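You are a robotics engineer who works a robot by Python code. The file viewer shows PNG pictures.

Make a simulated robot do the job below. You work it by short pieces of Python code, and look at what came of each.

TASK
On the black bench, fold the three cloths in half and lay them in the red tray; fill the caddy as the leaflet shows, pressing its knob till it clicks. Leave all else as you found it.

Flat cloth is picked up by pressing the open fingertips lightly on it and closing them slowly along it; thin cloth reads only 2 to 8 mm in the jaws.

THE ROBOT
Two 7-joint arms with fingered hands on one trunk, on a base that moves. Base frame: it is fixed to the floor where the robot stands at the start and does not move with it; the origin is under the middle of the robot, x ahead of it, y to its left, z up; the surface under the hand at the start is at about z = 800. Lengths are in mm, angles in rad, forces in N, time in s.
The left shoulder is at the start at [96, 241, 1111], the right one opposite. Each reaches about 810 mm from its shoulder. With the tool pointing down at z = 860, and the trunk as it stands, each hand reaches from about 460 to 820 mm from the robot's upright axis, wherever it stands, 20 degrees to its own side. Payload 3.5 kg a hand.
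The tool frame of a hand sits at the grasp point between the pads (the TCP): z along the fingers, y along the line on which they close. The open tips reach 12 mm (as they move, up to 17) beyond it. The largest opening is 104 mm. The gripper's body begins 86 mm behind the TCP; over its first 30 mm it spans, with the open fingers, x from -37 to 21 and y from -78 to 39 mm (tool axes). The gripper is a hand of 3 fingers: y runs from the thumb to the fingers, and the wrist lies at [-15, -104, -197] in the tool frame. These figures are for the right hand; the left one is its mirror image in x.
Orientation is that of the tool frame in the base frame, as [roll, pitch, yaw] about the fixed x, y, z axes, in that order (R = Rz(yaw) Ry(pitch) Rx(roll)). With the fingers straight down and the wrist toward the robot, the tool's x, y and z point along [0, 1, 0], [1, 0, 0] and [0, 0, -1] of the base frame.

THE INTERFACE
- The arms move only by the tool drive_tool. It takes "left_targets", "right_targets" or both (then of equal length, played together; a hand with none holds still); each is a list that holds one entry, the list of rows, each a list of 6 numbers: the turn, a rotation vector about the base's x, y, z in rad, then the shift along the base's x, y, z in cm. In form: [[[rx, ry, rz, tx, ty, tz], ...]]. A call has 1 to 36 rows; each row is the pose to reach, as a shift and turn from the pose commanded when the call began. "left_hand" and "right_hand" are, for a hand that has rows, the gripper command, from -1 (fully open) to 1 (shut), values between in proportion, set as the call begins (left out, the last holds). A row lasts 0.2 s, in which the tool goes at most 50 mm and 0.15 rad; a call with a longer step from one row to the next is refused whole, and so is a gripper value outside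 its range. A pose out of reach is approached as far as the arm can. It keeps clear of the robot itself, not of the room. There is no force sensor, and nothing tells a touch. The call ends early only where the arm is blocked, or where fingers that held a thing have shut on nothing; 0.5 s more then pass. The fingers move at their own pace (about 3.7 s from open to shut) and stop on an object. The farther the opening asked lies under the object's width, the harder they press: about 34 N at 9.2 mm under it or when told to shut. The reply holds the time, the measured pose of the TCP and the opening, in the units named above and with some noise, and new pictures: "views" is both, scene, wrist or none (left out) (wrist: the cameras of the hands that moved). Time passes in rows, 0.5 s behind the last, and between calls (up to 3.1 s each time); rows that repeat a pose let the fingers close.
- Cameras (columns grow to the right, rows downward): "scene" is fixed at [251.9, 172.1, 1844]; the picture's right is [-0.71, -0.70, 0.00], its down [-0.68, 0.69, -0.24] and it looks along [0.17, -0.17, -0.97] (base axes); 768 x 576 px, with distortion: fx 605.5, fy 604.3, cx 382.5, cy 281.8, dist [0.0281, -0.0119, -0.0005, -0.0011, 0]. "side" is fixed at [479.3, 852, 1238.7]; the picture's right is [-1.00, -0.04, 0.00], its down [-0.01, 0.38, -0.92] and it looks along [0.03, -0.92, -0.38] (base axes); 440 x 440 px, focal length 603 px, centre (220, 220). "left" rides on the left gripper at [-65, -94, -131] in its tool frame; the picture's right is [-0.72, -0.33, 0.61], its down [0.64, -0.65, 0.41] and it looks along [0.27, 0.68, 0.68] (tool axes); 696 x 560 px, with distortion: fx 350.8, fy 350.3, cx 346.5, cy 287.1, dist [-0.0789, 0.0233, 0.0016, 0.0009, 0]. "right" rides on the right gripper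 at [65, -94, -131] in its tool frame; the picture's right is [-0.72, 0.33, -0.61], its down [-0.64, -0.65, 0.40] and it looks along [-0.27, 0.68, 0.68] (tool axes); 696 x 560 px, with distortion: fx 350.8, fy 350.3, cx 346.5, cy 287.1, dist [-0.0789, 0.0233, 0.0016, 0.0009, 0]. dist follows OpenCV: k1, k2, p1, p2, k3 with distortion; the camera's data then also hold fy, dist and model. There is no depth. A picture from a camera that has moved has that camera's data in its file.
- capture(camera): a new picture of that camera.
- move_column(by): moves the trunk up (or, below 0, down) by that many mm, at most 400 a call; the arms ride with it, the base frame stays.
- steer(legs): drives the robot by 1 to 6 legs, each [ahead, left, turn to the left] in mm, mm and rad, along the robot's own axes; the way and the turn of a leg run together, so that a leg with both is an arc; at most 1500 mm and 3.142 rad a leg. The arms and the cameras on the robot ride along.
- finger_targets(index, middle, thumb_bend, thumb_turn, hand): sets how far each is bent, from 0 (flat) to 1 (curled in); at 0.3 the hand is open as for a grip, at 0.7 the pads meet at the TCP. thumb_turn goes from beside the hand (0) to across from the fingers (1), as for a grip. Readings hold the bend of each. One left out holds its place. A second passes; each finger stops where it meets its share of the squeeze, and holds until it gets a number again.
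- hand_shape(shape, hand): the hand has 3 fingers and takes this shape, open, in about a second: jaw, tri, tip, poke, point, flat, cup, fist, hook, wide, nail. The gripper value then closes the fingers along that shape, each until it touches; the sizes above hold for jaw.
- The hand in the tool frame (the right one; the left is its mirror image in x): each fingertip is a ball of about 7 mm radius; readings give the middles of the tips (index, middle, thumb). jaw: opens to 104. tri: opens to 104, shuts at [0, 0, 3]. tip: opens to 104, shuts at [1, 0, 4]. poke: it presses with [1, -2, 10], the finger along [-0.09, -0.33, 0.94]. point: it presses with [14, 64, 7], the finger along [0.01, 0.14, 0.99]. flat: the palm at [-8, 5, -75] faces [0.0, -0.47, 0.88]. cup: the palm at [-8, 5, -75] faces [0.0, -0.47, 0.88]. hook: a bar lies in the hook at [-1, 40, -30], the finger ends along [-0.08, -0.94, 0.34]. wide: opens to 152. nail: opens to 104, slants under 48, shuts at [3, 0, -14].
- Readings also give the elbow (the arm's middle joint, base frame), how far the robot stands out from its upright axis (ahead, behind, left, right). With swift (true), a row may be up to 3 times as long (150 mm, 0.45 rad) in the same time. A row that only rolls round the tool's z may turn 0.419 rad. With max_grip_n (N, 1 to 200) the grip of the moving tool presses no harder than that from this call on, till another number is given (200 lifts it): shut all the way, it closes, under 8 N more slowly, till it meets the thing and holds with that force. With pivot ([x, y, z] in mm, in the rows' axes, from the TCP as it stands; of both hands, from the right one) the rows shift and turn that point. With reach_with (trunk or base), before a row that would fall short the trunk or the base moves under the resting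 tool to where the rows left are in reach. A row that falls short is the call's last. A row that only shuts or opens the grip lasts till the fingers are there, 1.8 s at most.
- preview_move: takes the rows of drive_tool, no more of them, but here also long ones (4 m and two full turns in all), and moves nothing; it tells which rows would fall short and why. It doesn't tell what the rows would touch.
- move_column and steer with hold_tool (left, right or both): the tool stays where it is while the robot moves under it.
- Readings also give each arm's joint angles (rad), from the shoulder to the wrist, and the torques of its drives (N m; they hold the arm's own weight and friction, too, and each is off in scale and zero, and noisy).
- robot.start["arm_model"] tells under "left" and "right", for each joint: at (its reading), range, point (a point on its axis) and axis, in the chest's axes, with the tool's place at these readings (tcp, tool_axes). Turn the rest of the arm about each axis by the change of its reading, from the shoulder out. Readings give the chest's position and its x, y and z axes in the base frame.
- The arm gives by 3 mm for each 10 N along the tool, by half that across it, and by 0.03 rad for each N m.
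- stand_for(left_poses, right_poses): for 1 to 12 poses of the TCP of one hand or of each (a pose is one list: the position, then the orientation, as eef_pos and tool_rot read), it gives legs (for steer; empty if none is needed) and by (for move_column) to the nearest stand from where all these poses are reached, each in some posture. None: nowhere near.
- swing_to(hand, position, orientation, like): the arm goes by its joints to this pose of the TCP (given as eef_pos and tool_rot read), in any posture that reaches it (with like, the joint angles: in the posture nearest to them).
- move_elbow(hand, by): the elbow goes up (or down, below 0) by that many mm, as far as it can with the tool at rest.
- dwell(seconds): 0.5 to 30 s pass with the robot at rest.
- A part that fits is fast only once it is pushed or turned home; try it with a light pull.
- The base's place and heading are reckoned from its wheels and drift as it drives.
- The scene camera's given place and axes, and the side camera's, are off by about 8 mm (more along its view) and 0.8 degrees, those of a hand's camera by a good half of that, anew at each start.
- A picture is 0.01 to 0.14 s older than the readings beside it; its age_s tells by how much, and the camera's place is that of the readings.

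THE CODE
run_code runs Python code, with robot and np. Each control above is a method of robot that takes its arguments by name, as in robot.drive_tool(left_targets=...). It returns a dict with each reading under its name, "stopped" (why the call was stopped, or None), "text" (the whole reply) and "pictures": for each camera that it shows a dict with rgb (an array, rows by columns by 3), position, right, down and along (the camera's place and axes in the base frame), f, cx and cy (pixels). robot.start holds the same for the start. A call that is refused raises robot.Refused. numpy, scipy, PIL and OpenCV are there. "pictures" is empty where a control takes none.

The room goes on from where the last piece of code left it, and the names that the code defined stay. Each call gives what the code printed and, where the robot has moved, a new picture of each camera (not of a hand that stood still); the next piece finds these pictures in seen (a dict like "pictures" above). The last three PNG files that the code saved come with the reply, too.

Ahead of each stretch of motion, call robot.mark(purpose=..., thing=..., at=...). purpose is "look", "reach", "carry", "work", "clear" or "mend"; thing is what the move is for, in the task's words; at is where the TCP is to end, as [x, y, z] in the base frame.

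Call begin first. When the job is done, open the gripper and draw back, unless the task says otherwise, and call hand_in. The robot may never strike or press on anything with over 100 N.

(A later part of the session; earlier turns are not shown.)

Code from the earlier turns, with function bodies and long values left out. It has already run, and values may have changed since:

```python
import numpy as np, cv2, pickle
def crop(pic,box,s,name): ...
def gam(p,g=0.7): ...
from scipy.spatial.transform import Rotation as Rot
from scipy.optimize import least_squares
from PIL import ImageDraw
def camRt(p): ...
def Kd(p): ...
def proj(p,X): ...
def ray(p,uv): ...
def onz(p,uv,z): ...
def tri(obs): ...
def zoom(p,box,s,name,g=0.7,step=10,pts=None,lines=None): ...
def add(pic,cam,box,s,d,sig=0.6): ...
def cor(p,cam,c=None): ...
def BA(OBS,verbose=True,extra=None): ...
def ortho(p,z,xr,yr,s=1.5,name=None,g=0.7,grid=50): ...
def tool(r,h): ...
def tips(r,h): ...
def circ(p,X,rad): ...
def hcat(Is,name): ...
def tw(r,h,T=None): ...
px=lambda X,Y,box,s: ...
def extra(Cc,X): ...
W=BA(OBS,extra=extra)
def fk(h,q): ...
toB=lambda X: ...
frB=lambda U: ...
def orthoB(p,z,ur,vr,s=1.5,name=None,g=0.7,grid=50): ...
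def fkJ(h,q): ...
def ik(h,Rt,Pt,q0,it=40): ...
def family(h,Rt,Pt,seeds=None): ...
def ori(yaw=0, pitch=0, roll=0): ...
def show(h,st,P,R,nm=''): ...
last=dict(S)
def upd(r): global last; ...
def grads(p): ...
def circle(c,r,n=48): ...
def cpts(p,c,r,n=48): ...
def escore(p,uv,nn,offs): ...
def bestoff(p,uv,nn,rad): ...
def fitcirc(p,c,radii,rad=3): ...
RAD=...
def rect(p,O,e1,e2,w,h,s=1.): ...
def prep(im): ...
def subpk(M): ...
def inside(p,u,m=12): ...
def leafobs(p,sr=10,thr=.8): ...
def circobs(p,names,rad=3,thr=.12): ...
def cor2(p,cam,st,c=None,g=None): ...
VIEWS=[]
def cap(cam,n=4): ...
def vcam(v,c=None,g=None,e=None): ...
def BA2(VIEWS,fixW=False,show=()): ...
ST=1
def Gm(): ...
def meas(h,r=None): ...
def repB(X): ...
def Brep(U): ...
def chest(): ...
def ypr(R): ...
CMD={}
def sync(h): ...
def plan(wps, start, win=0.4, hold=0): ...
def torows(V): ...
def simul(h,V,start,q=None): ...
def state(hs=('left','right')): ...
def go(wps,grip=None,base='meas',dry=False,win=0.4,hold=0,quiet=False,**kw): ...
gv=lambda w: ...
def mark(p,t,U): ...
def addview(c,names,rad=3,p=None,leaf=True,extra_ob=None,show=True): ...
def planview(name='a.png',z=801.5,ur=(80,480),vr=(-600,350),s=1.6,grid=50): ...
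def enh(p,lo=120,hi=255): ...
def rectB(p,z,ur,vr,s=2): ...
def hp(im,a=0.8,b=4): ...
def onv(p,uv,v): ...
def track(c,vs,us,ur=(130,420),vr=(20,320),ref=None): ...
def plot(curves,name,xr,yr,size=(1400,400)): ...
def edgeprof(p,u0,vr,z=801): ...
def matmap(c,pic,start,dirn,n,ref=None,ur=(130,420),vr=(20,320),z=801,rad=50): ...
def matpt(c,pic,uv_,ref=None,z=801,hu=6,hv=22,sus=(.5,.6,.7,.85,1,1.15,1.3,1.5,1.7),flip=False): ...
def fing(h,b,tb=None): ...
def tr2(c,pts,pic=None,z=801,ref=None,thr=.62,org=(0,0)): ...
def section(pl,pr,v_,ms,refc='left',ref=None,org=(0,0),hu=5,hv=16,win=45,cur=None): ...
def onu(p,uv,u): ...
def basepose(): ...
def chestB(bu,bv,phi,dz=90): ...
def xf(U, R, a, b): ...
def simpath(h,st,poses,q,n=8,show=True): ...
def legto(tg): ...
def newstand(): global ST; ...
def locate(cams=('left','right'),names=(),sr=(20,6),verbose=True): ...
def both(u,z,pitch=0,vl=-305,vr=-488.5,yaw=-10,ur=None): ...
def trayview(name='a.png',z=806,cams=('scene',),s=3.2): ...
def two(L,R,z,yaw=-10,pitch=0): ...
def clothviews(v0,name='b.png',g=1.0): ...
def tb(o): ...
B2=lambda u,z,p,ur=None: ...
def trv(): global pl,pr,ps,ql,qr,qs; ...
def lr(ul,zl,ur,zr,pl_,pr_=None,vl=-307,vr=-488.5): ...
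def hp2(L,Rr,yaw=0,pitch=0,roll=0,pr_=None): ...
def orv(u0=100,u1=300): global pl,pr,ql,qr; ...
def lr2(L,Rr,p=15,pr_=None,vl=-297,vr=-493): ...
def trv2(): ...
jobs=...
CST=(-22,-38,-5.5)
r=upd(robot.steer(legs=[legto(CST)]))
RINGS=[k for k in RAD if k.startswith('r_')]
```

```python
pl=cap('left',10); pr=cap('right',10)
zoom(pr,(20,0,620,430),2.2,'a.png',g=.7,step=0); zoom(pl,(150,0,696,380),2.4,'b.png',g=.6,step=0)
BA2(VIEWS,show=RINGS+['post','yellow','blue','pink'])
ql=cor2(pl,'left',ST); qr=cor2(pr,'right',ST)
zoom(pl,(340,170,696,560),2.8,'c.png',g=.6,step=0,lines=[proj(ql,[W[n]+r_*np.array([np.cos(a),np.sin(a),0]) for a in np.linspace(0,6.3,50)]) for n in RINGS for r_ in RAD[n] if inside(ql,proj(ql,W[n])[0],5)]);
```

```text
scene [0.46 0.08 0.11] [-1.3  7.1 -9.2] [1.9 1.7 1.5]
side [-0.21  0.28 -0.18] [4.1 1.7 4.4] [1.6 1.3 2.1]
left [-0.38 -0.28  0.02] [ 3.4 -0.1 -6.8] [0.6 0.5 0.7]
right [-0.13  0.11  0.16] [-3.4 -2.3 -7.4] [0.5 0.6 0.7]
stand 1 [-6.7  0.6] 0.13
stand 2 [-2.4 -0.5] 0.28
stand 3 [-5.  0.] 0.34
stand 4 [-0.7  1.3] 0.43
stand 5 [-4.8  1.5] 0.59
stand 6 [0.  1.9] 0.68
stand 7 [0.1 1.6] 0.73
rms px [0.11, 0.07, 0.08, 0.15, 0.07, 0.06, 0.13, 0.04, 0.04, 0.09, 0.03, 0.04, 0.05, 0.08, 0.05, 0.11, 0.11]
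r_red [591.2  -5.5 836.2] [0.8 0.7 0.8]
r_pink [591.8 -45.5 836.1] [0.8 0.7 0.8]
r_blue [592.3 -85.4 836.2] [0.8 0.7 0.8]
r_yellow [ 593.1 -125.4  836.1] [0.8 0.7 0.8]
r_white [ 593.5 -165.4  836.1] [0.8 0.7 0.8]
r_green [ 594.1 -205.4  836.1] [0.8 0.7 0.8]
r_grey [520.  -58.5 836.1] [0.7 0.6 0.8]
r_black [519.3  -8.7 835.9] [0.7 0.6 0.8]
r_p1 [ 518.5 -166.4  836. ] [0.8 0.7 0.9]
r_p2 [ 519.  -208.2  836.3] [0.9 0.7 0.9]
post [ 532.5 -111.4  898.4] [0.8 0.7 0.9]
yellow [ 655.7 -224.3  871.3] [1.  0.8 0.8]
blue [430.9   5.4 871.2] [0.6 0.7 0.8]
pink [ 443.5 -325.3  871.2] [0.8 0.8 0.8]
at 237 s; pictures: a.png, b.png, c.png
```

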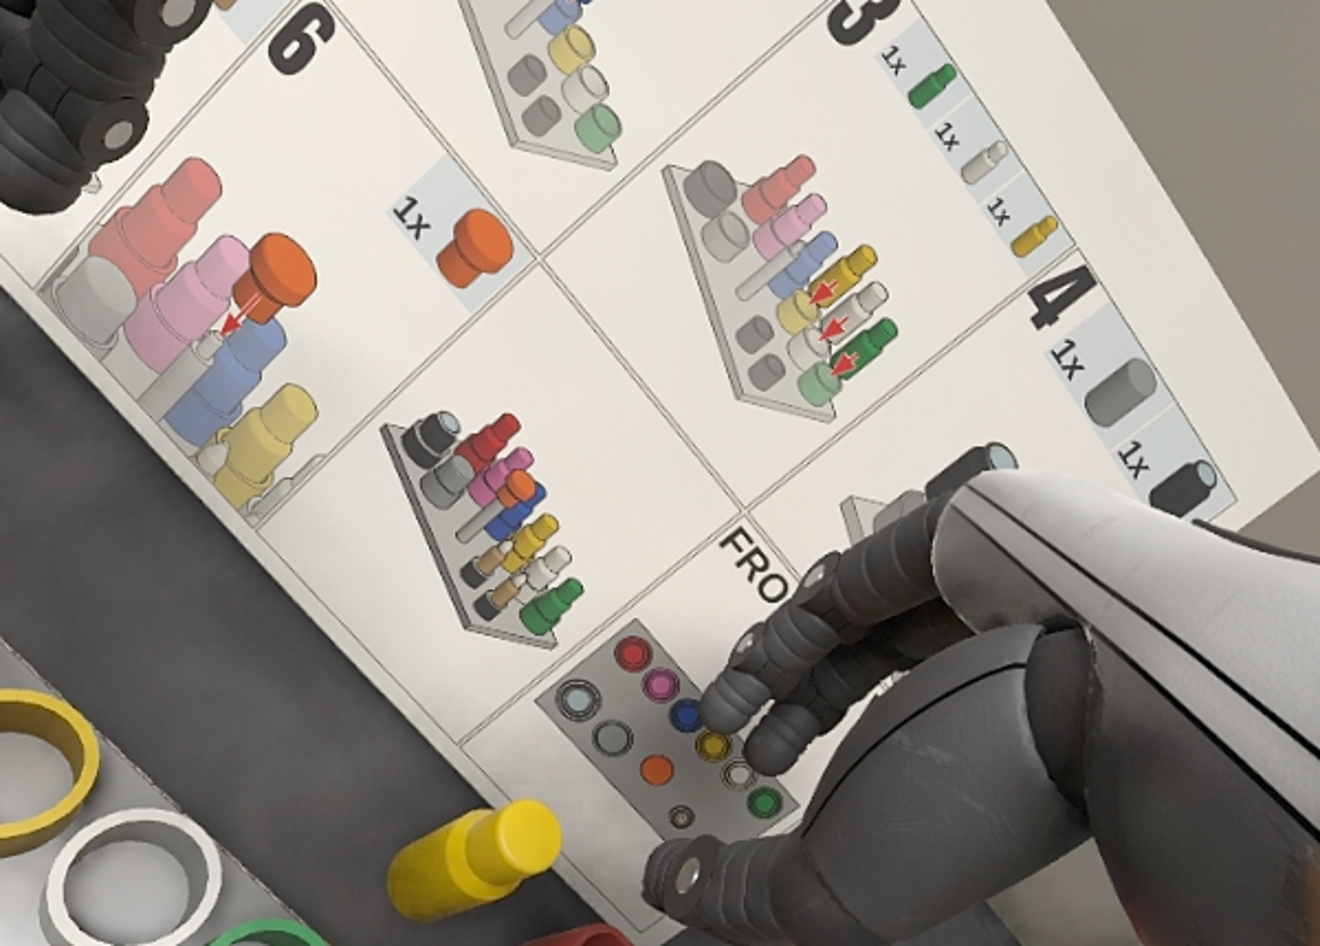

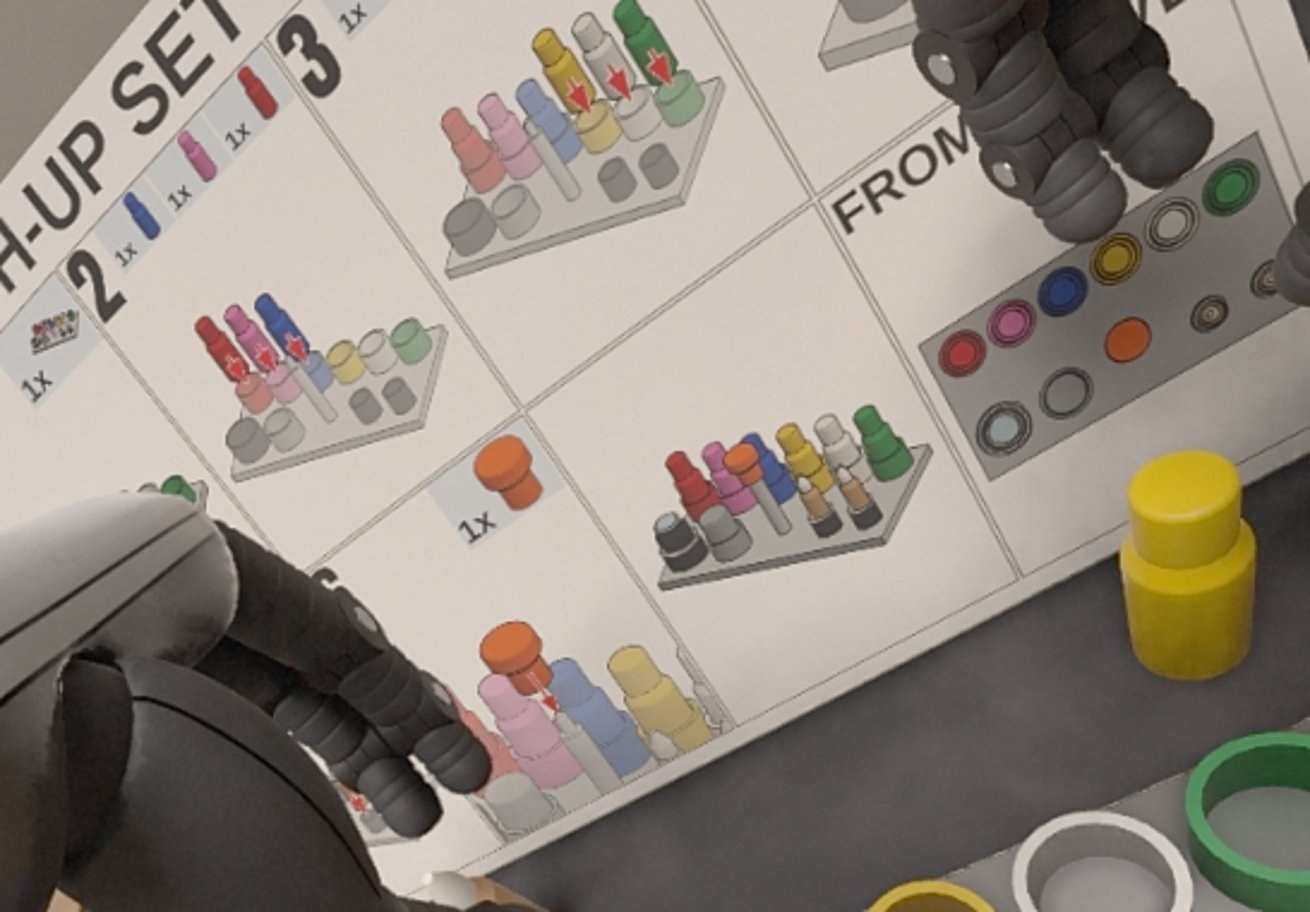

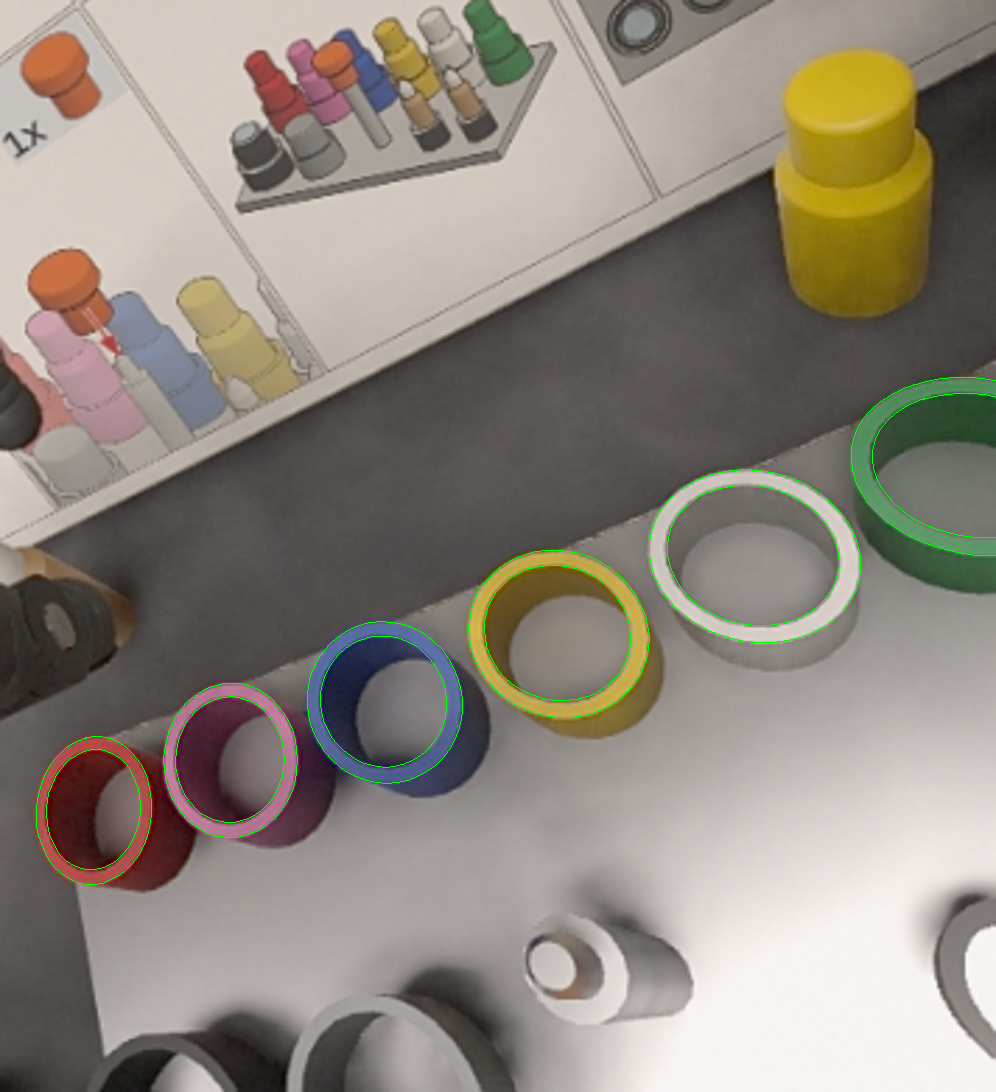

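```python
from scipy.ndimage import map_coordinates, gaussian_filter1d
def qB(q):
    q=dict(q)
    for k in ('position','right','down','along'): q[k]=toB(q[k])
    return q
def view(c,n=6): return qB(cor2(cap(c,n),c,ST))
def axv(t): a=np.array([t[0],t[1],1.]); return a/np.linalg.norm(a)
def cont(q,B,a,feat):
    # returns list of 3D polylines with outward 3D offsets
    C=np.array(q['position']); out=[]
    d=C-B; d=d-a*(d@a); D=np.linalg.norm(d); e1=d/D; e2=np.cross(a,e1)
    for f in feat:
        if f[0]=='side':
            _,r,z0,z1=f[:4]; r1=f[4] if len(f)>4 else r; th=np.arccos(min(.99,r/D)); n=max(4,int((z1-z0)/1.5))
            for s in (1,-1):
                o=np.cos(th)*e1+s*np.sin(th)*e2; zz=np.linspace(z0,z1,n)[:,None]; rr=np.linspace(r,r1,n)[:,None]
                out.append((B+a*zz+rr*o,np.tile(o,(n,1))))
        else:
            _,r,z,a0,a1=f; th=np.radians(np.linspace(a0,a1,max(5,int(abs(a1-a0)/57.3*r/1.2))))[:,None]; o=np.cos(th)*e1+np.sin(th)*e2
            out.append((B+a*z+r*o,o))
    return out
def c2d(q,B,a,feat):
    U=[];N=[];I=[]
    for k,(X,o) in enumerate(cont(q,B,a,feat)):
        uv=proj(q,X); t=np.gradient(uv,axis=0); nn=np.c_[t[:,1],-t[:,0]]; nn/=np.linalg.norm(nn,axis=1,keepdims=True)+1e-9
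        nn*=np.sign(((proj(q,X+o)-uv)*nn).sum(1,keepdims=True)+1e-9); U.append(uv);N.append(nn);I.append(np.full(len(uv),k))
    return np.vstack(U),np.vstack(N),np.concatenate(I)
def edges(q,uv,nn,sr,mask=None):
    if '_f' not in q: q['_f']=(q['rgb'].astype(float)/255)**1.0
    s=np.arange(-sr-1,sr+1.01,.25); P=uv[:,None]+nn[:,None]*s[None,:,None]; tt=np.c_[-nn[:,1],nn[:,0]]
    V=np.mean([np.stack([map_coordinates(q['_f'][...,c],[P[...,1]+k*tt[:,1:2],P[...,0]+k*tt[:,0:1]],order=1,mode='nearest') for c in range(3)],-1) for k in (-.7,0,.7)],0)
    G=np.linalg.norm(gaussian_filter1d(V,2.0,axis=1,order=1),axis=2)*4; G[:,:4]=0; G[:,-4:]=0
    Gw=G*np.exp(-.5*(s/(sr*.9))**2); j=Gw.argmax(1); i=np.arange(len(uv))
    for _ in range(3): j=np.clip(j+np.where(G[i,np.minimum(j+1,len(s)-1)]>G[i,j],1,0)-np.where(G[i,np.maximum(j-1,0)]>G[i,j],1,0),1,len(s)-2)
    a,b,c=G[i,j-1],G[i,j],G[i,j+1]; off=s[j]+.25*np.clip((a-c)/(2*(a-2*b+c)-1e-9),-1,1)
    h,w=q['rgb'].shape[:2]; ok=(b>.012)&(j>4)&(j<len(s)-5)&(uv[:,0]>3)&(uv[:,0]<w-4)&(uv[:,1]>3)&(uv[:,1]<h-4)
    if mask is not None: ok&=mask(q,uv,nn)
    return uv+nn*off[:,None],np.where(ok,np.minimum(1,b/.05),0)
def fitrev(qs,x0,model,prior=None,srs=(4,2.5,1.5,1.5),mask=None):
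    # model(x,k)->(B,axis,feat) ; the number of samples must not depend on x
    x=np.array(x0,float)
    for sr in srs:
        E=[]
        for k,q in enumerate(qs):
            uv,nn,_=c2d(q,*model(x,k)); e,w=edges(q,uv,nn,sr,mask); E.append((e,nn,w))
        def res(y):
            r=[]
            for k,(q,(e,nn,w)) in enumerate(zip(qs,E)):
                uv=np.vstack([proj(q,X) for X,o in cont(q,*model(y,k))])
                if len(uv)!=len(e): uv=e+3*nn
                r.append(((uv-e)*nn).sum(1)*w)
            if prior: r.append(prior(y))
            return np.concatenate(r)
        s=least_squares(res,x,loss='cauchy',f_scale=.35 if sr<2 else .8,diff_step=None,x_scale='jac'); x=s.x
    ww=np.concatenate([w for e,n,w in E]); rr=s.fun[:len(ww)][ww>0]/ww[ww>0]
    return x,dict(n=int((ww>0).sum()),N=len(ww),inl=int((np.abs(rr)<.5).sum()),med=round(float(np.median(np.abs(rr))),2),sd=np.round(np.sqrt(np.diag(np.linalg.pinv(s.jac.T@s.jac)))*.3,2)),E
def drawfit(q,items,name=None,s=5,pad=25,g=.6,E=None):
    L=[proj(q,X) for B,a,f in items for X,o in cont(q,B,a,f)]; A=np.vstack(L); h,w=q['rgb'].shape[:2]
    box=(int(max(0,A[:,0].min()-pad)),int(max(0,A[:,1].min()-pad)),int(min(w,A[:,0].max()+pad)),int(min(h,A[:,1].max()+pad)))
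    I=zoom(q,box,s,None,g=g,step=0); D=ImageDraw.Draw(I)
    for u,v in A: a,b=(u-box[0]+.5)*s,(v-box[1]+.5)*s; D.ellipse([a-1,b-1,a+1,b+1],fill='cyan')
    if name: I.save(name)
    return I
vl=qB(ql); vr=qB(qr); vs=view('side',10)
def mB(x,k): return np.array([x[0],x[1],x[2]]),np.array([0,0,1.]),[('side',x[3],3,43),('arc',x[3],0.,-60,60),('side',x[4],54,69),('arc',x[4],x[5],100,260)]
def mBf(x,k):
    B,a,f=mB(x,k); return B,a,f
_cont=cont
x,info,E=fitrev([vl,vr],[655.7,-224.3,800.3,13.2,10.1,71],mBf); print(np.round(x,2),info)
hcat([drawfit(v,[mB(x,0)],s=7) for v in (vl,vr)],'a.png')
```

```text
[ 656.9  -224.68  801.22   13.55   10.31   68.61] {'n': 234, 'N': 236, 'inl': 221, 'med': 0.12, 'sd': array([0.18, 0.1 , 0.4 , 0.03, 0.05, 0.18])}
at 237 s; pictures: a.png
```

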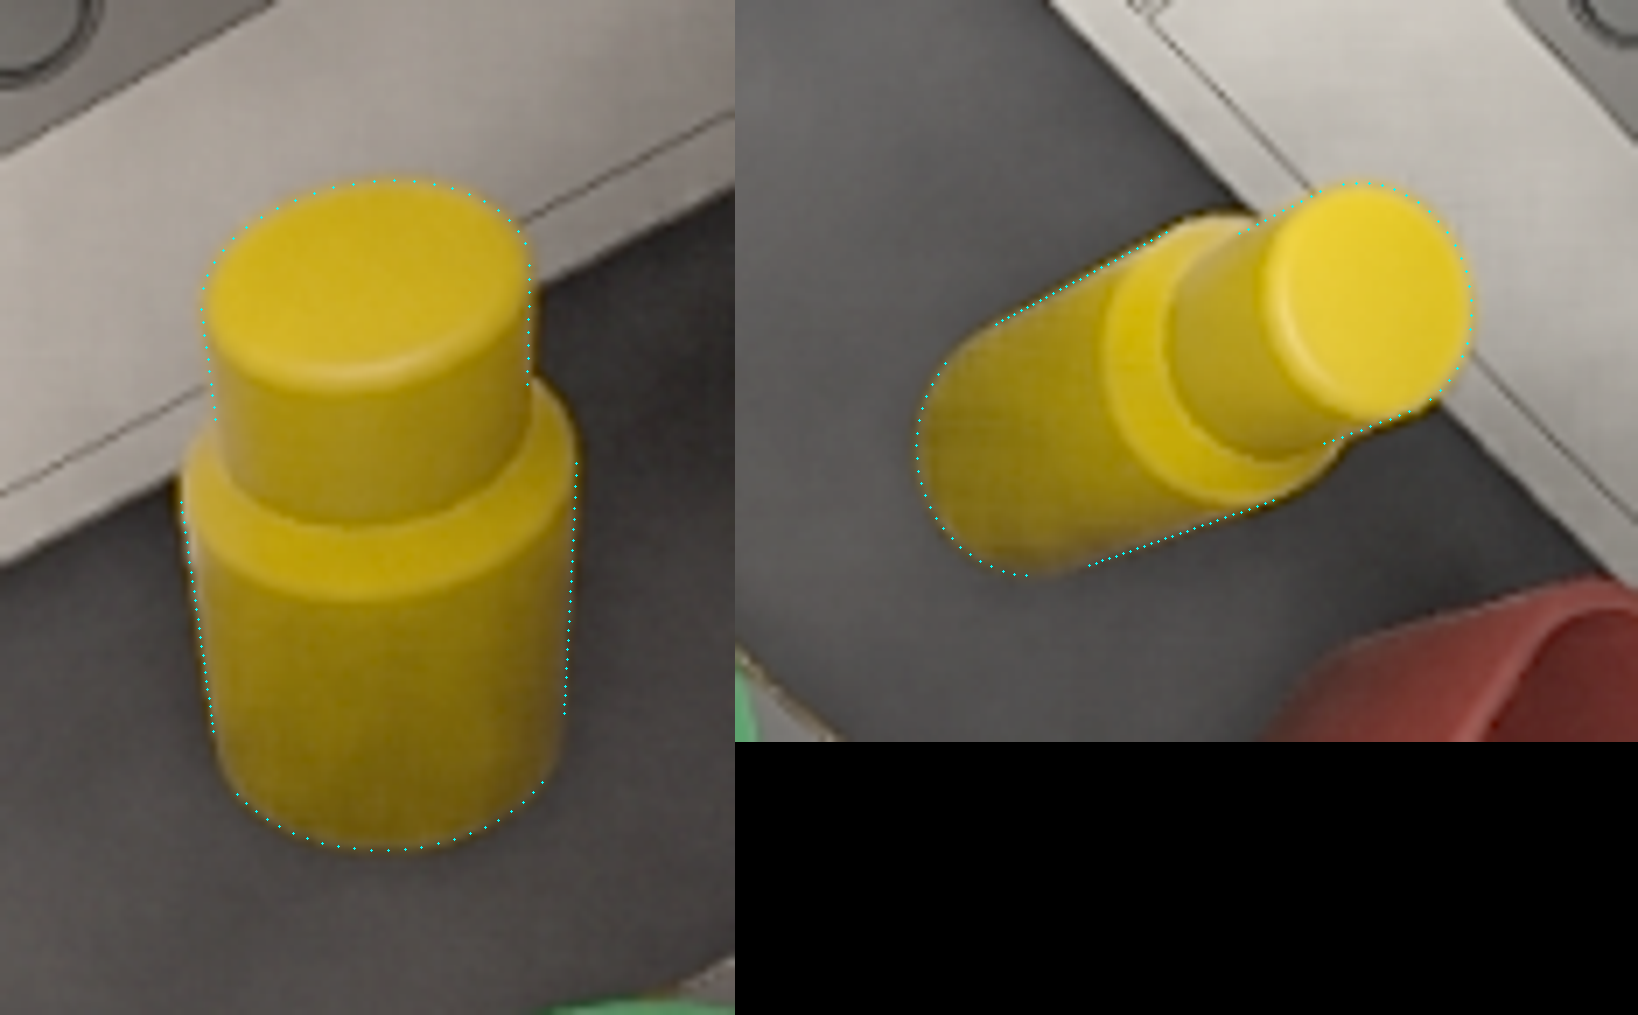

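```python
def WB(n): return toB(W[n])
def gpose(h,c,z,yaw,off=None,pitch=0):
    R=ori(yaw,pitch); o=np.array([2.5 if h=='left' else -2.5,2.0,0]) if off is None else np.array(off,float)
    P=np.array([c[0],c[1],0.])-R@o; P[2]=z; return P,R
def up(p,dz): return (p[0]+[0,0,dz],p[1])
gL=gpose('left',WB('blue'),866,-10); gR=gpose('right',WB('pink'),866,-5)
wp=[({'left':(gL[0]+[45,-15,55],ori(-5,0)),'right':(gR[0]+[50,20,58],ori(-2,0))},190),({'left':up(gL,34),'right':up(gR,34)},130),({'left':gL,'right':gR},70)]
go(wp,dry=True)
```

```text
rows 12 every row is in reach
left 
left max ik err 0.0 elbow [[361, 191, 1130], [352, 254, 1121], [334, 301, 1112], [321, 315, 1095], [318, 315, 1089]] q [ 1.26  0.6  -1.61  2.12  0.47 -1.46  1.5 ]
right max ik err 0.0 elbow [[283, -339, 1052], [224, -390, 998], [153, -430, 968], [110, -440, 955], [105, -439, 952]] q [ 0.38  0.52 -0.34  2.08  0.31 -1.51  0.52]
at 237 s; pictures: scene, side
```

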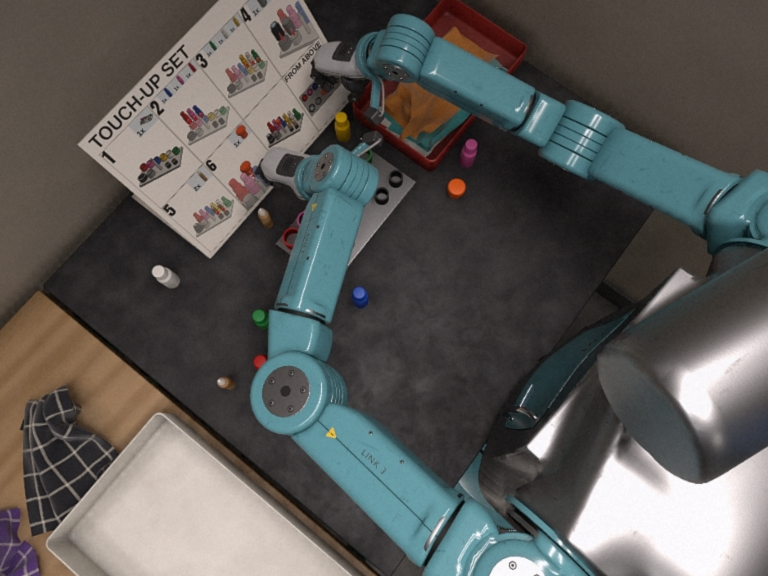

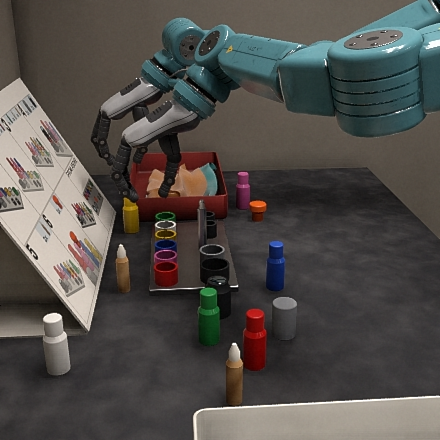

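```python
mark('reach','blue bottle',gL[0])
r=go(wp)
BOT=[('side',13.55,4,42),('arc',13.55,0.9,-60,60)]
def fitstand(q,c,feat=BOT,z=800.3,**kw):
    x,info,E=fitrev([q],[c[0],c[1]],lambda x,k:(np.array([x[0],x[1],z]),np.array([0,0,1.]),feat),**kw); return np.array([x[0],x[1],z]),info
vl=view('left'); vr=view('right')
Bb,i1=fitstand(vl,WB('blue')); Bp,i2=fitstand(vr,WB('pink')); print(np.round(Bb,1),i1,np.round(Bp,1),i2)
Z=np.array([0,0,1.])
hcat([drawfit(vl,[(Bb,Z,BOT)],pad=50,s=4),drawfit(vr,[(Bp,Z,BOT)],pad=50,s=4)],'a.png')
```

```text
t 239.5
left P[428.4   3.1 866.2] ypr[-10.2   0.2  -0. ] w30.8 elbow[ 316.  315. 1086.] q[ 1.24  0.6  -1.59  2.12  0.46 -1.47  1.49] tq[11.8 -0.   6.9  2.5 -0.5  0.2  0.2] err[-0.1 -0.2  0.2]
   tips [[-5.7, 22.3, 4.3], [11.3, 21.9, 4.0], [0.1, -23.5, 2.5]] [0.58, 0.58, 0.58, 1.0]
right P[ 441.8 -322.9  865.6] ypr[-4.9  0.   0.2] w29.4 elbow[ 106. -446.  958.] q[ 0.39  0.55 -0.37  2.08  0.32 -1.5   0.55] tq[ 7.2  3.   3.4  4.  -0.1  0.3  0.2] err[ 0.  -0.3 -0.4]
   tips [[5.7, 22.4, 4.5], [-11.2, 22.7, 3.4], [0.0, -23.1, 3.2]] [0.58, 0.59, 0.59, 1.0]
[430.9   5.6 800.3] {'n': 64, 'N': 73, 'inl': 59, 'med': 0.18, 'sd': array([0.06, 0.05])} [ 443.6 -326.1  800.3] {'n': 66, 'N': 73, 'inl': 63, 'med': 0.09, 'sd': array([0.05, 0.04])}
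at 240 s; pictures: scene, right, left, side, a.png
```

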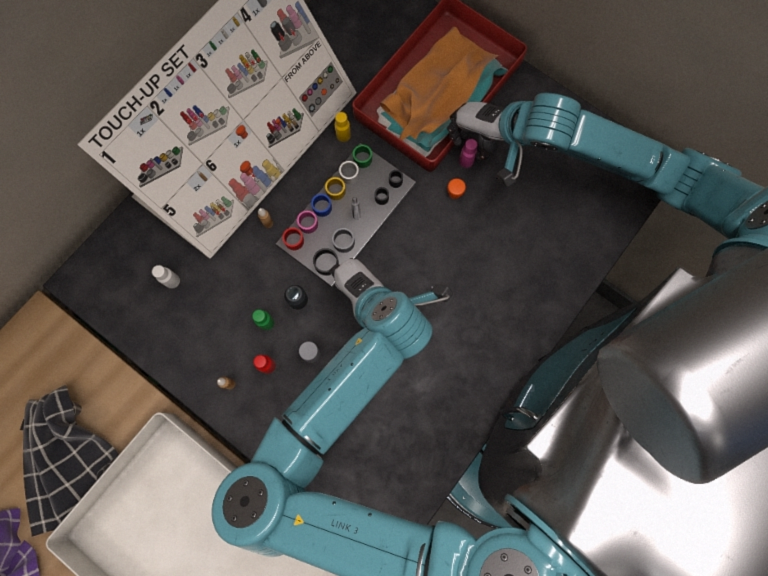

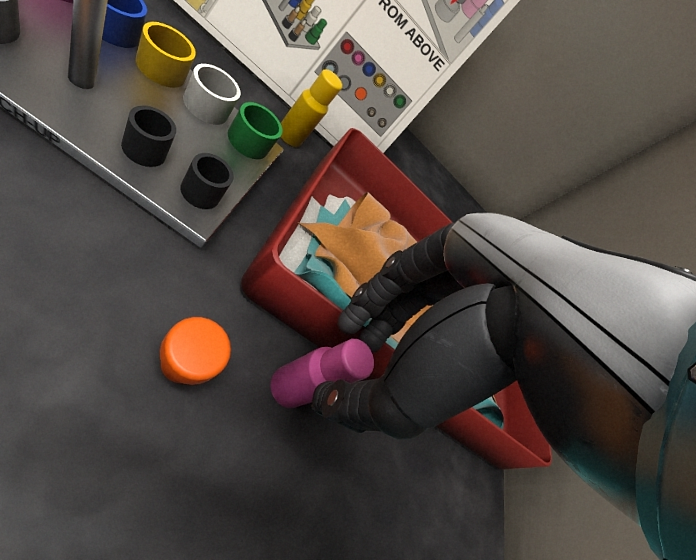

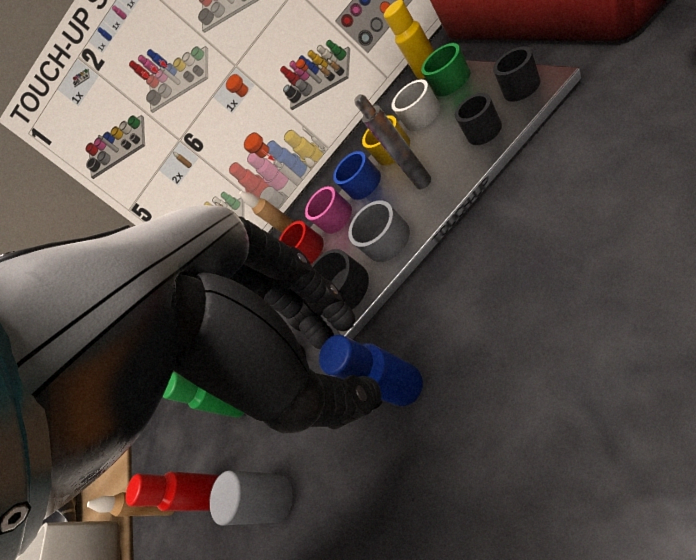

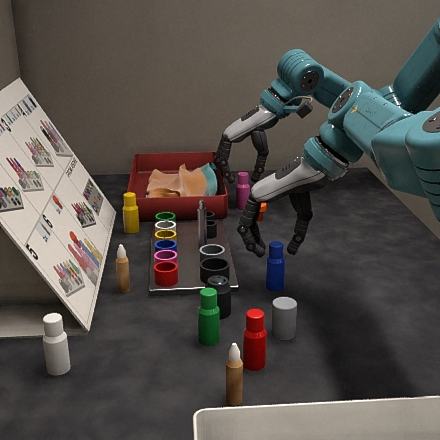

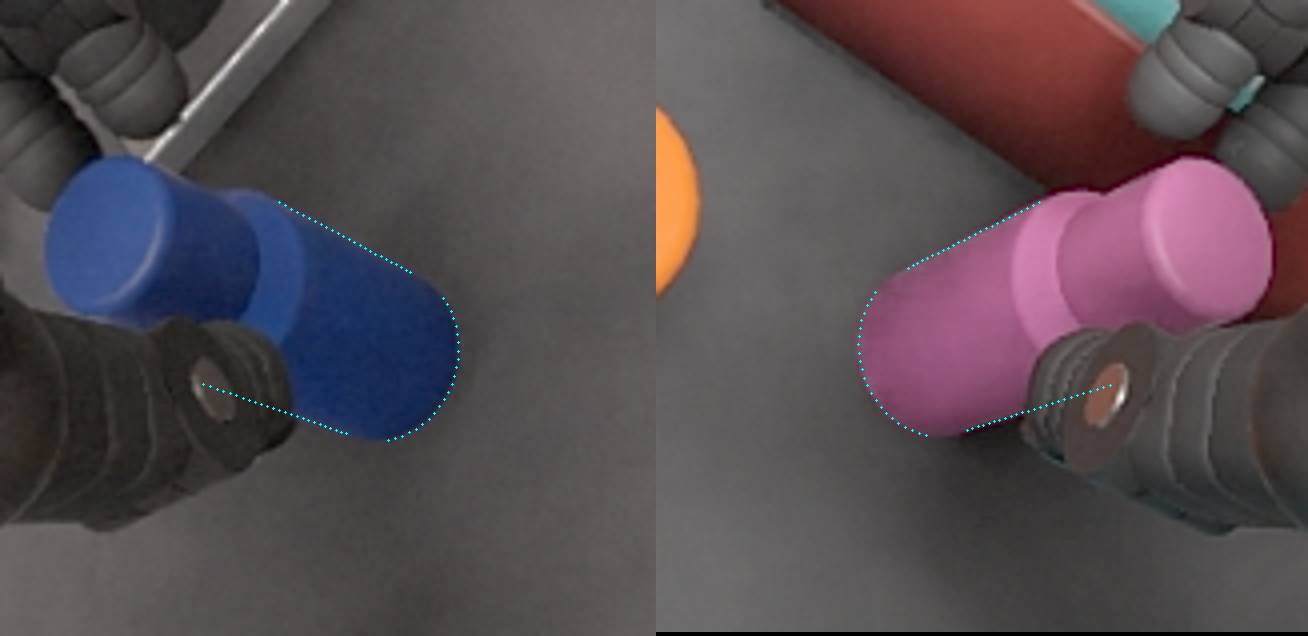

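```python
gR=gpose('right',Bp,866,-5); gL=gpose('left',Bb,866,-10)
r=go([({'left':gL,'right':gR},20,0.6)],grip={'left':1,'right':1},base='cmd',win=.2,max_grip_n=10)
BOT2=BOT+[('arc',10.3,69.5,130,230),('arc',10.3,69.0,-50,50)]
def fitheld(q,B0,t0=(0,0),feat=BOT2,zs=.5,ts=.03,**kw):
    x0=np.r_[B0,t0]
    x,info,E=fitrev([q],x0,lambda x,k:(x[:3],axv(x[3:5]),feat),prior=lambda y:np.r_[(y[2]-x0[2])/zs*.3,(y[3:5]-x0[3:5])/ts*.3],**kw); return x[:3],x[3:5],info
vl=view('left'); vr=view('right')
o1=fitheld(vl,Bb,zs=.05); o2=fitheld(vr,Bp,zs=.05)
for o in (o1,o2): print(np.round(o[0],1),np.round(np.degrees(o[1]),2),o[2])
hcat([drawfit(vl,[(o1[0],axv(o1[1]),BOT2)],pad=35,s=5),drawfit(vr,[(o2[0],axv(o2[1]),BOT2)],pad=35,s=5)],'a.png')
```

```text
t 241.5
left P[428.6   3.2 866. ] ypr[-10.1   0.2  -0. ] w15.3 elbow[ 316.  315. 1086.] q[ 1.24  0.6  -1.59  2.12  0.46 -1.47  1.49] tq[11.5 -0.5  6.9  2.4 -0.5  0.2  0.1] err[ 0.1 -0.3  0. ]
   tips [[-6.1, 11.9, 4.8], [10.7, 13.5, 4.1], [-0.1, -16.2, 1.7]] [0.67, 0.66, 0.63, 1.0]
right P[ 442.3 -323.5  865.9] ypr[-4.9  0.   0.2] w13.9 elbow[ 105. -447.  958.] q[ 0.39  0.55 -0.37  2.08  0.32 -1.5   0.55] tq[ 7.7  3.8  3.2  3.6 -0.1  0.2  0.1] err[ 0.4  0.  -0.1]
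   tips [[6.0, 13.5, 4.6], [-10.9, 12.5, 4.3], [-0.6, -14.2, 3.3]] [0.65, 0.65, 0.65, 1.0]
[430.2   5.5 800.3] [1.19 0.65] {'n': 88, 'N': 101, 'inl': 84, 'med': 0.17, 'sd': array([0.08, 0.07, 0.05, 0.  , 0.  ])}
[ 444.6 -325.2  800.3] [ 1.43 -2.36] {'n': 92, 'N': 101, 'inl': 90, 'med': 0.12, 'sd': array([0.07, 0.06, 0.08, 0.  , 0.  ])}
at 242 s; pictures: scene, right, left, side, a.png
```

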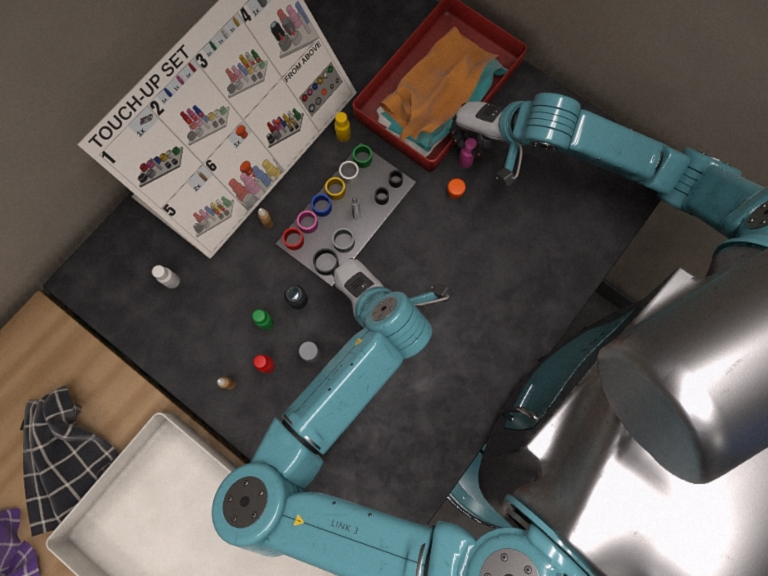

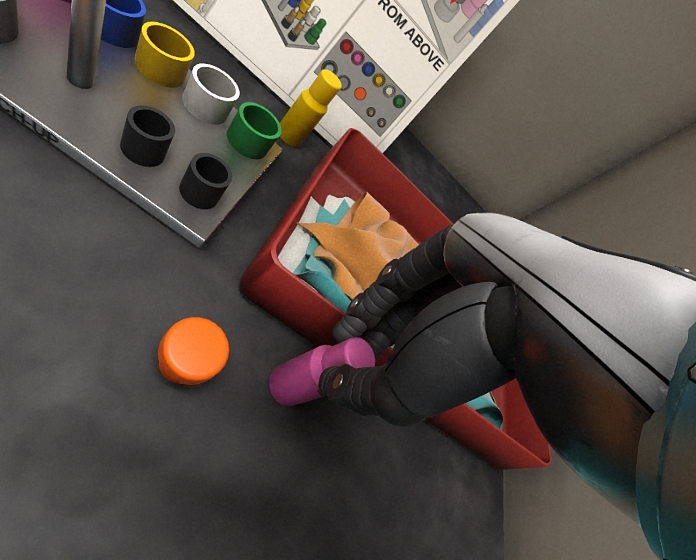

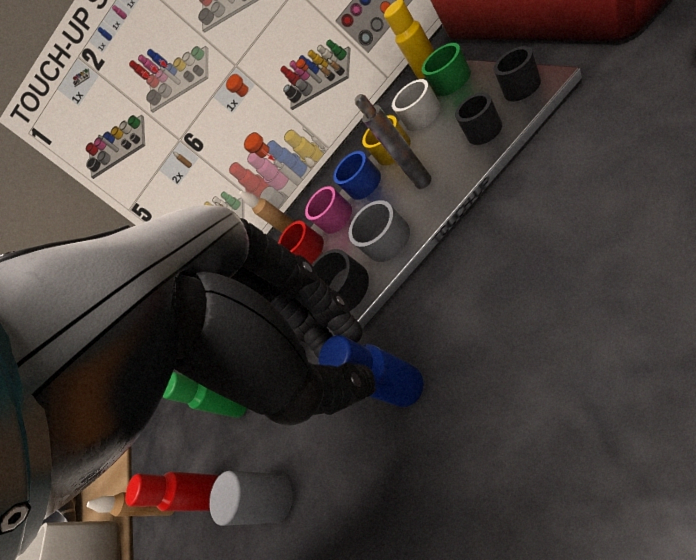

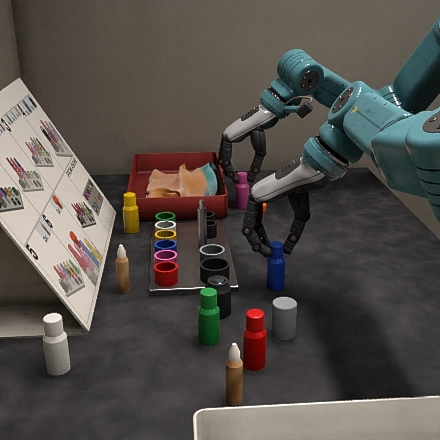

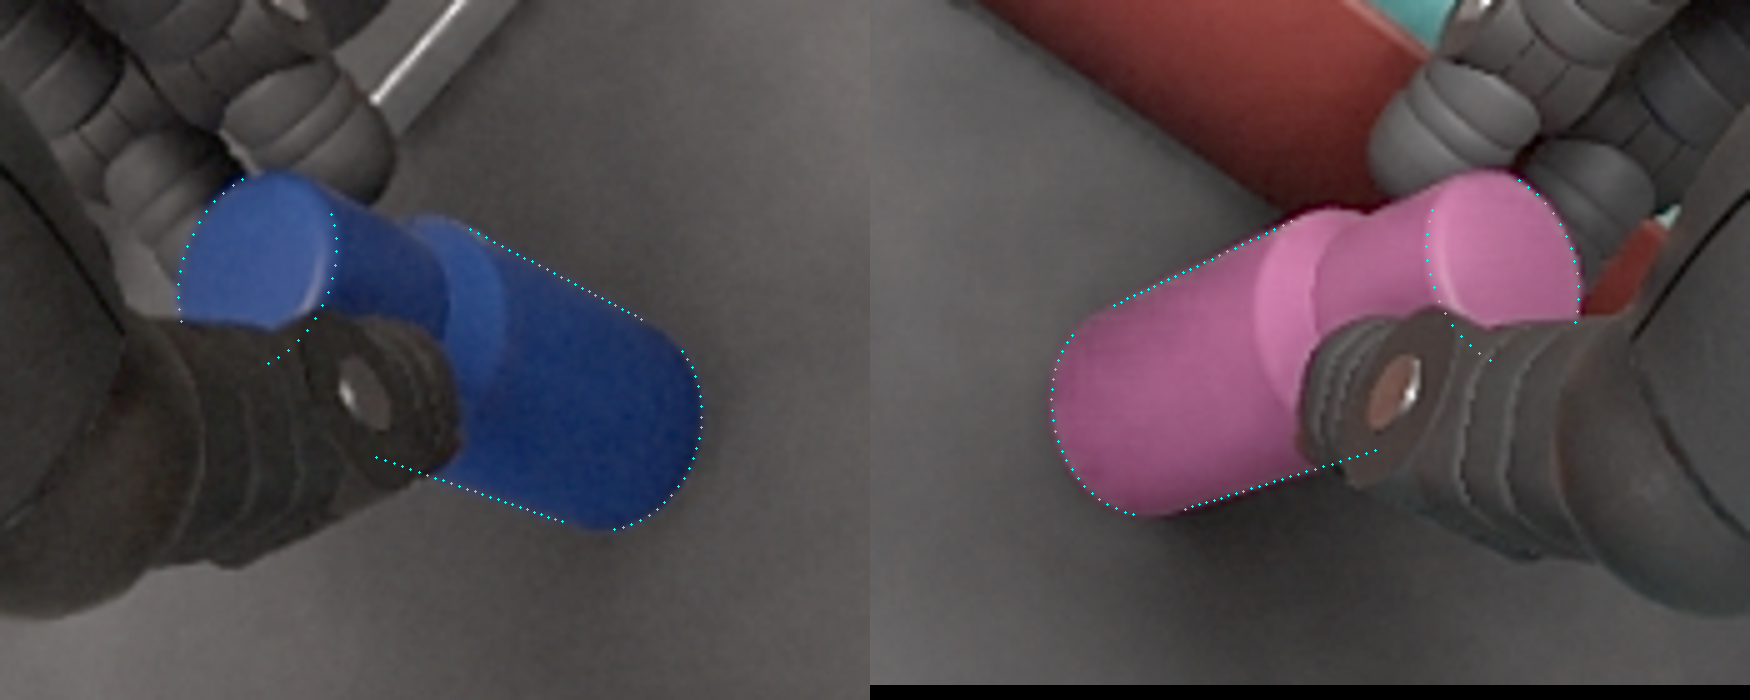

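```python
BOT2=[('side',13.55,4,42),('arc',13.55,0.9,-60,60),('arc',10.3,69.4,110,250),('side',10.3,60,68)]
# check the model on the standing yellow bottle
for q in (qB(ql),qB(qr)):
    B,i=fitstand(q,[656,-224.4]); o=fitheld(q,B,feat=BOT2,zs=.05); print('yellow',np.round(o[0],1),np.round(np.degrees(o[1]),2),o[2]['inl'],o[2]['med'])
o1=fitheld(vl,Bb,feat=BOT2,zs=.05); o2=fitheld(vr,Bp,feat=BOT2,zs=.05)
HELD={}
def store(h,B,t):
    P,R=meas(h); HELD[h]=(R.T@(B-P),R.T@axv(t)); print(h,'base in tool',np.round(HELD[h][0],1),'axis',np.round(np.degrees(HELD[h][1][:2]),1),'grip pt',np.round(HELD[h][0]+HELD[h][1]*HELD[h][0][2],1))
for h,o in (('left',o1),('right',o2)): print(np.round(o[0],1),np.round(np.degrees(o[1]),2),o[2]); store(h,o[0],o[1])
hcat([drawfit(vl,[(o1[0],axv(o1[1]),BOT2)],pad=35,s=5),drawfit(vr,[(o2[0],axv(o2[1]),BOT2)],pad=35,s=5)],'a.png')
```

```text
yellow [ 656.9 -224.6  800.3] [ 0.05 -0.15] 102 0.11
yellow [ 657.  -224.6  800.3] [ 0.04 -0.18] 102 0.08
[430.2   5.6 800.3] [1.28 0.51] {'n': 90, 'N': 103, 'inl': 85, 'med': 0.16, 'sd': array([0.08, 0.07, 0.05, 0.  , 0.  ])}
left base in tool [ 2.6  0.9 65.7] axis [0.7 1.4] grip pt [3.5 2.5 0. ]
[ 444.6 -325.2  800.3] [ 1.7  -2.56] {'n': 95, 'N': 103, 'inl': 90, 'med': 0.12, 'sd': array([0.06, 0.06, 0.06, 0.  , 0.  ])}
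right base in tool [-1.3  2.4 65.6] axis [-2.6  1.9] grip pt [-4.3  4.6  0.1]
at 242 s; pictures: a.png
```

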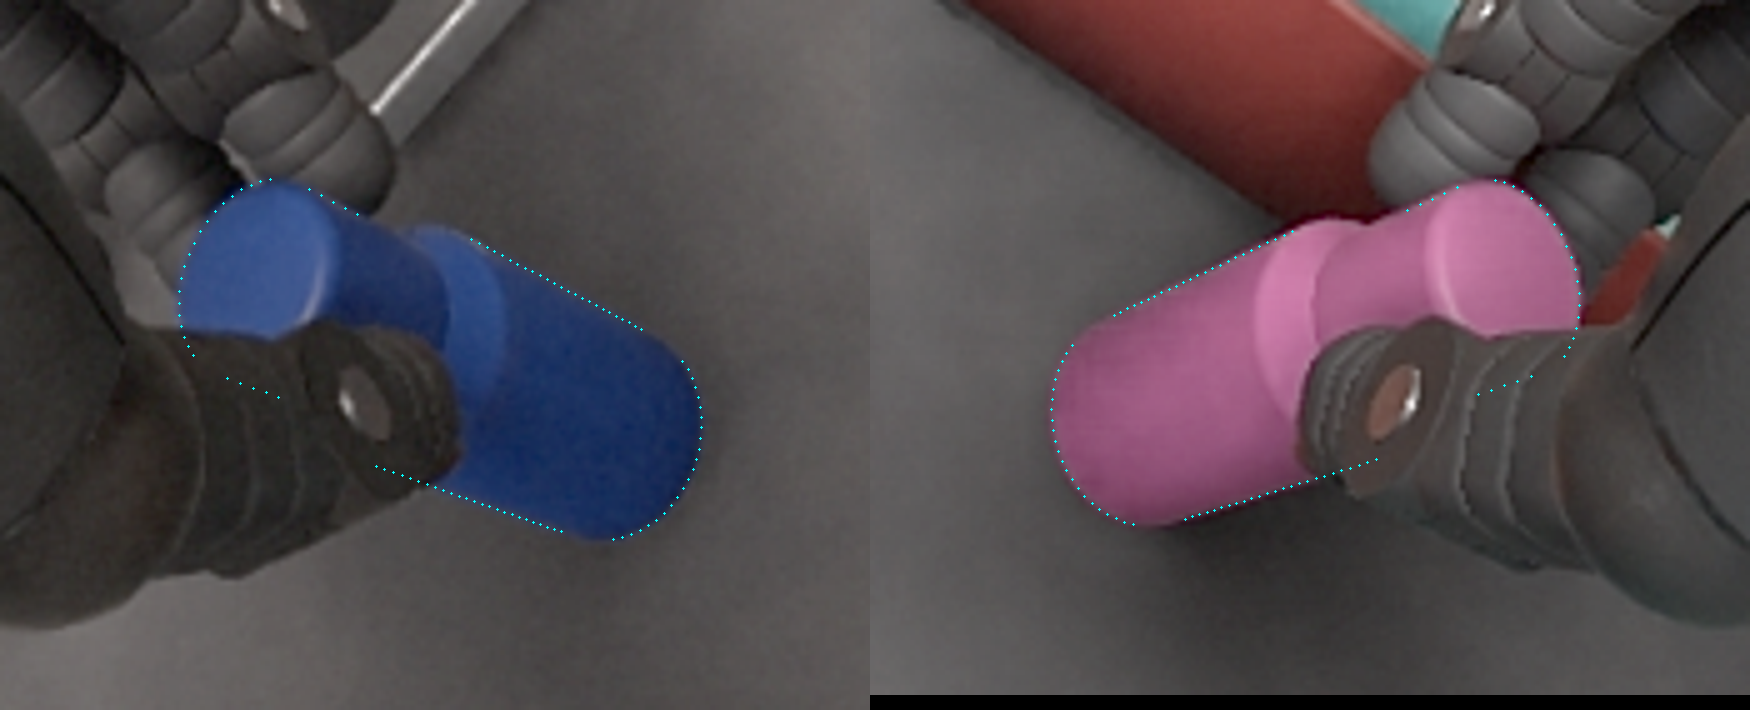

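```python
def ppose(h,C,dz,yaw,pitch=0):
    Bt,at=HELD[h]; R=ori(yaw,pitch); a=R@at; w=np.cross(a,Z); R=Rot.from_rotvec(w/ (np.linalg.norm(w)+1e-12)*np.arcsin(np.linalg.norm(w))).as_matrix()@R
    return np.array(C,float)+[0,0,dz]-R@Bt,R
pL=ppose('left',WB('r_blue'),3,-15)
wp=[({'left':up(CMD['left'],26)},70),({'left':(CMD['left'][0]+[25,-12,54],None)},130),({'left':up(pL,14)},170),({'left':pL},40)]
mark('carry','blue bottle',pL[0])
r=go(wp,base='cmd')
def ringfeat(n): return [('arc',RAD[n][0],0,0,355),('arc',RAD[n][1],0,0,355)]
def hidden(q,uv,B,a,r,h):
    # does the ray through uv meet the held cylinder?
    t,d=ray(q,uv); w=t-B; dp=d-np.outer(d@a,a); wp_=w-a*(w@a); A=(dp**2).sum(1); b=dp@wp_; c=wp_@wp_-r*r; disc=b*b-A*c; s=np.sqrt(np.maximum(disc,0))
    z0=w@a+(d@a)*(-b-s)/A; z1=w@a+(d@a)*(-b+s)/A
    return (disc>0)&(np.maximum(z0,z1)>-1.5)&(np.minimum(z0,z1)<h)
def fitrings(q,names,occ=(),srs=(3,2,1.2,1.2)):
    # common shift of the listed rings in this view
    def msk(q,uv,nn):
        m=np.ones(len(uv),bool)
        for B,a,r_,h in occ: m&=~hidden(q,uv,B,a,r_,h)
        return m
    x,info,E=fitrev([q]*len(names),[0,0],lambda x,k:(WB(names[k])+[x[0],x[1],0],Z,ringfeat(names[k])),mask=msk,srs=srs); return np.r_[x,0],info
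def aim(h,ring,feat=BOT2,rr=13.55,hh=70,others=(),occ=(),name='a.png',n=8,quiet=False):
    q=view(h,n); P,R=meas(h); B=P+R@HELD[h][0]; a=R@HELD[h][1]
    B1,t1,i1=fitheld(q,B,a[:2]/a[2],feat=feat,zs=.02,srs=(3,2,1.2,1.2))
    oc=[(B1,axv(t1),rr+1.2,hh)]+list(occ)
    d,i2=fitrings(q,[ring],oc); C=WB(ring)+d
    s='base %s tilt %s (pred diff %s) inl %d/%d med %.2f | ring shift %s inl %d/%d med %.2f'%(np.round(B1,2),np.round(np.degrees(t1),1),np.round(B1-B,2),i1['inl'],i1['N'],i1['med'],np.round(d[:2],2),i2['inl'],i2['n'],i2['med'])
    if others: d2,i3=fitrings(q,list(others),oc); s+=' | others %s inl %d/%d'%(np.round(d2[:2],2),i3['inl'],i3['n'])
    e=C-B1; print(h,s,'\n  -> move',np.round(e,2))
    if name: drawfit(q,[(B1,axv(t1),feat),(C,Z,ringfeat(ring))],name,s=6,pad=30)
    return e,B1,t1,q
e,B1,t1,q=aim('left','r_blue',others=['r_yellow','r_white'])
```

```text
t 244.3
left P[588.7 -88.3 904.4] ypr[-14.8   1.5  -0.6] w13.8 elbow[ 358.  200. 1119.] q[ 1.4   0.21 -1.48  1.32  0.7  -1.16  1.06] tq[16.4 -1.1  7.4  1.8 -0.5  0.5  0.2] err[-0.4 -0.2 -0.4]
   tips [[-6.1, 11.9, 4.8], [10.7, 13.5, 4.1], [-1.0, -16.7, 2.7]] [0.66, 0.66, 0.63, 1.0]
left base [591.95 -85.51 838.77] tilt [-0.5 -0.4] (pred diff [-0.13  0.29  0.  ]) inl 69/103 med 0.13 | ring shift [-0.47 -0.46] inl 80/80 med 0.22 | others [-0.45 -0.39] inl 312/326 
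  -> move [-0.07 -0.34 -2.59]
at 244 s; pictures: scene, left, side, a.png
```

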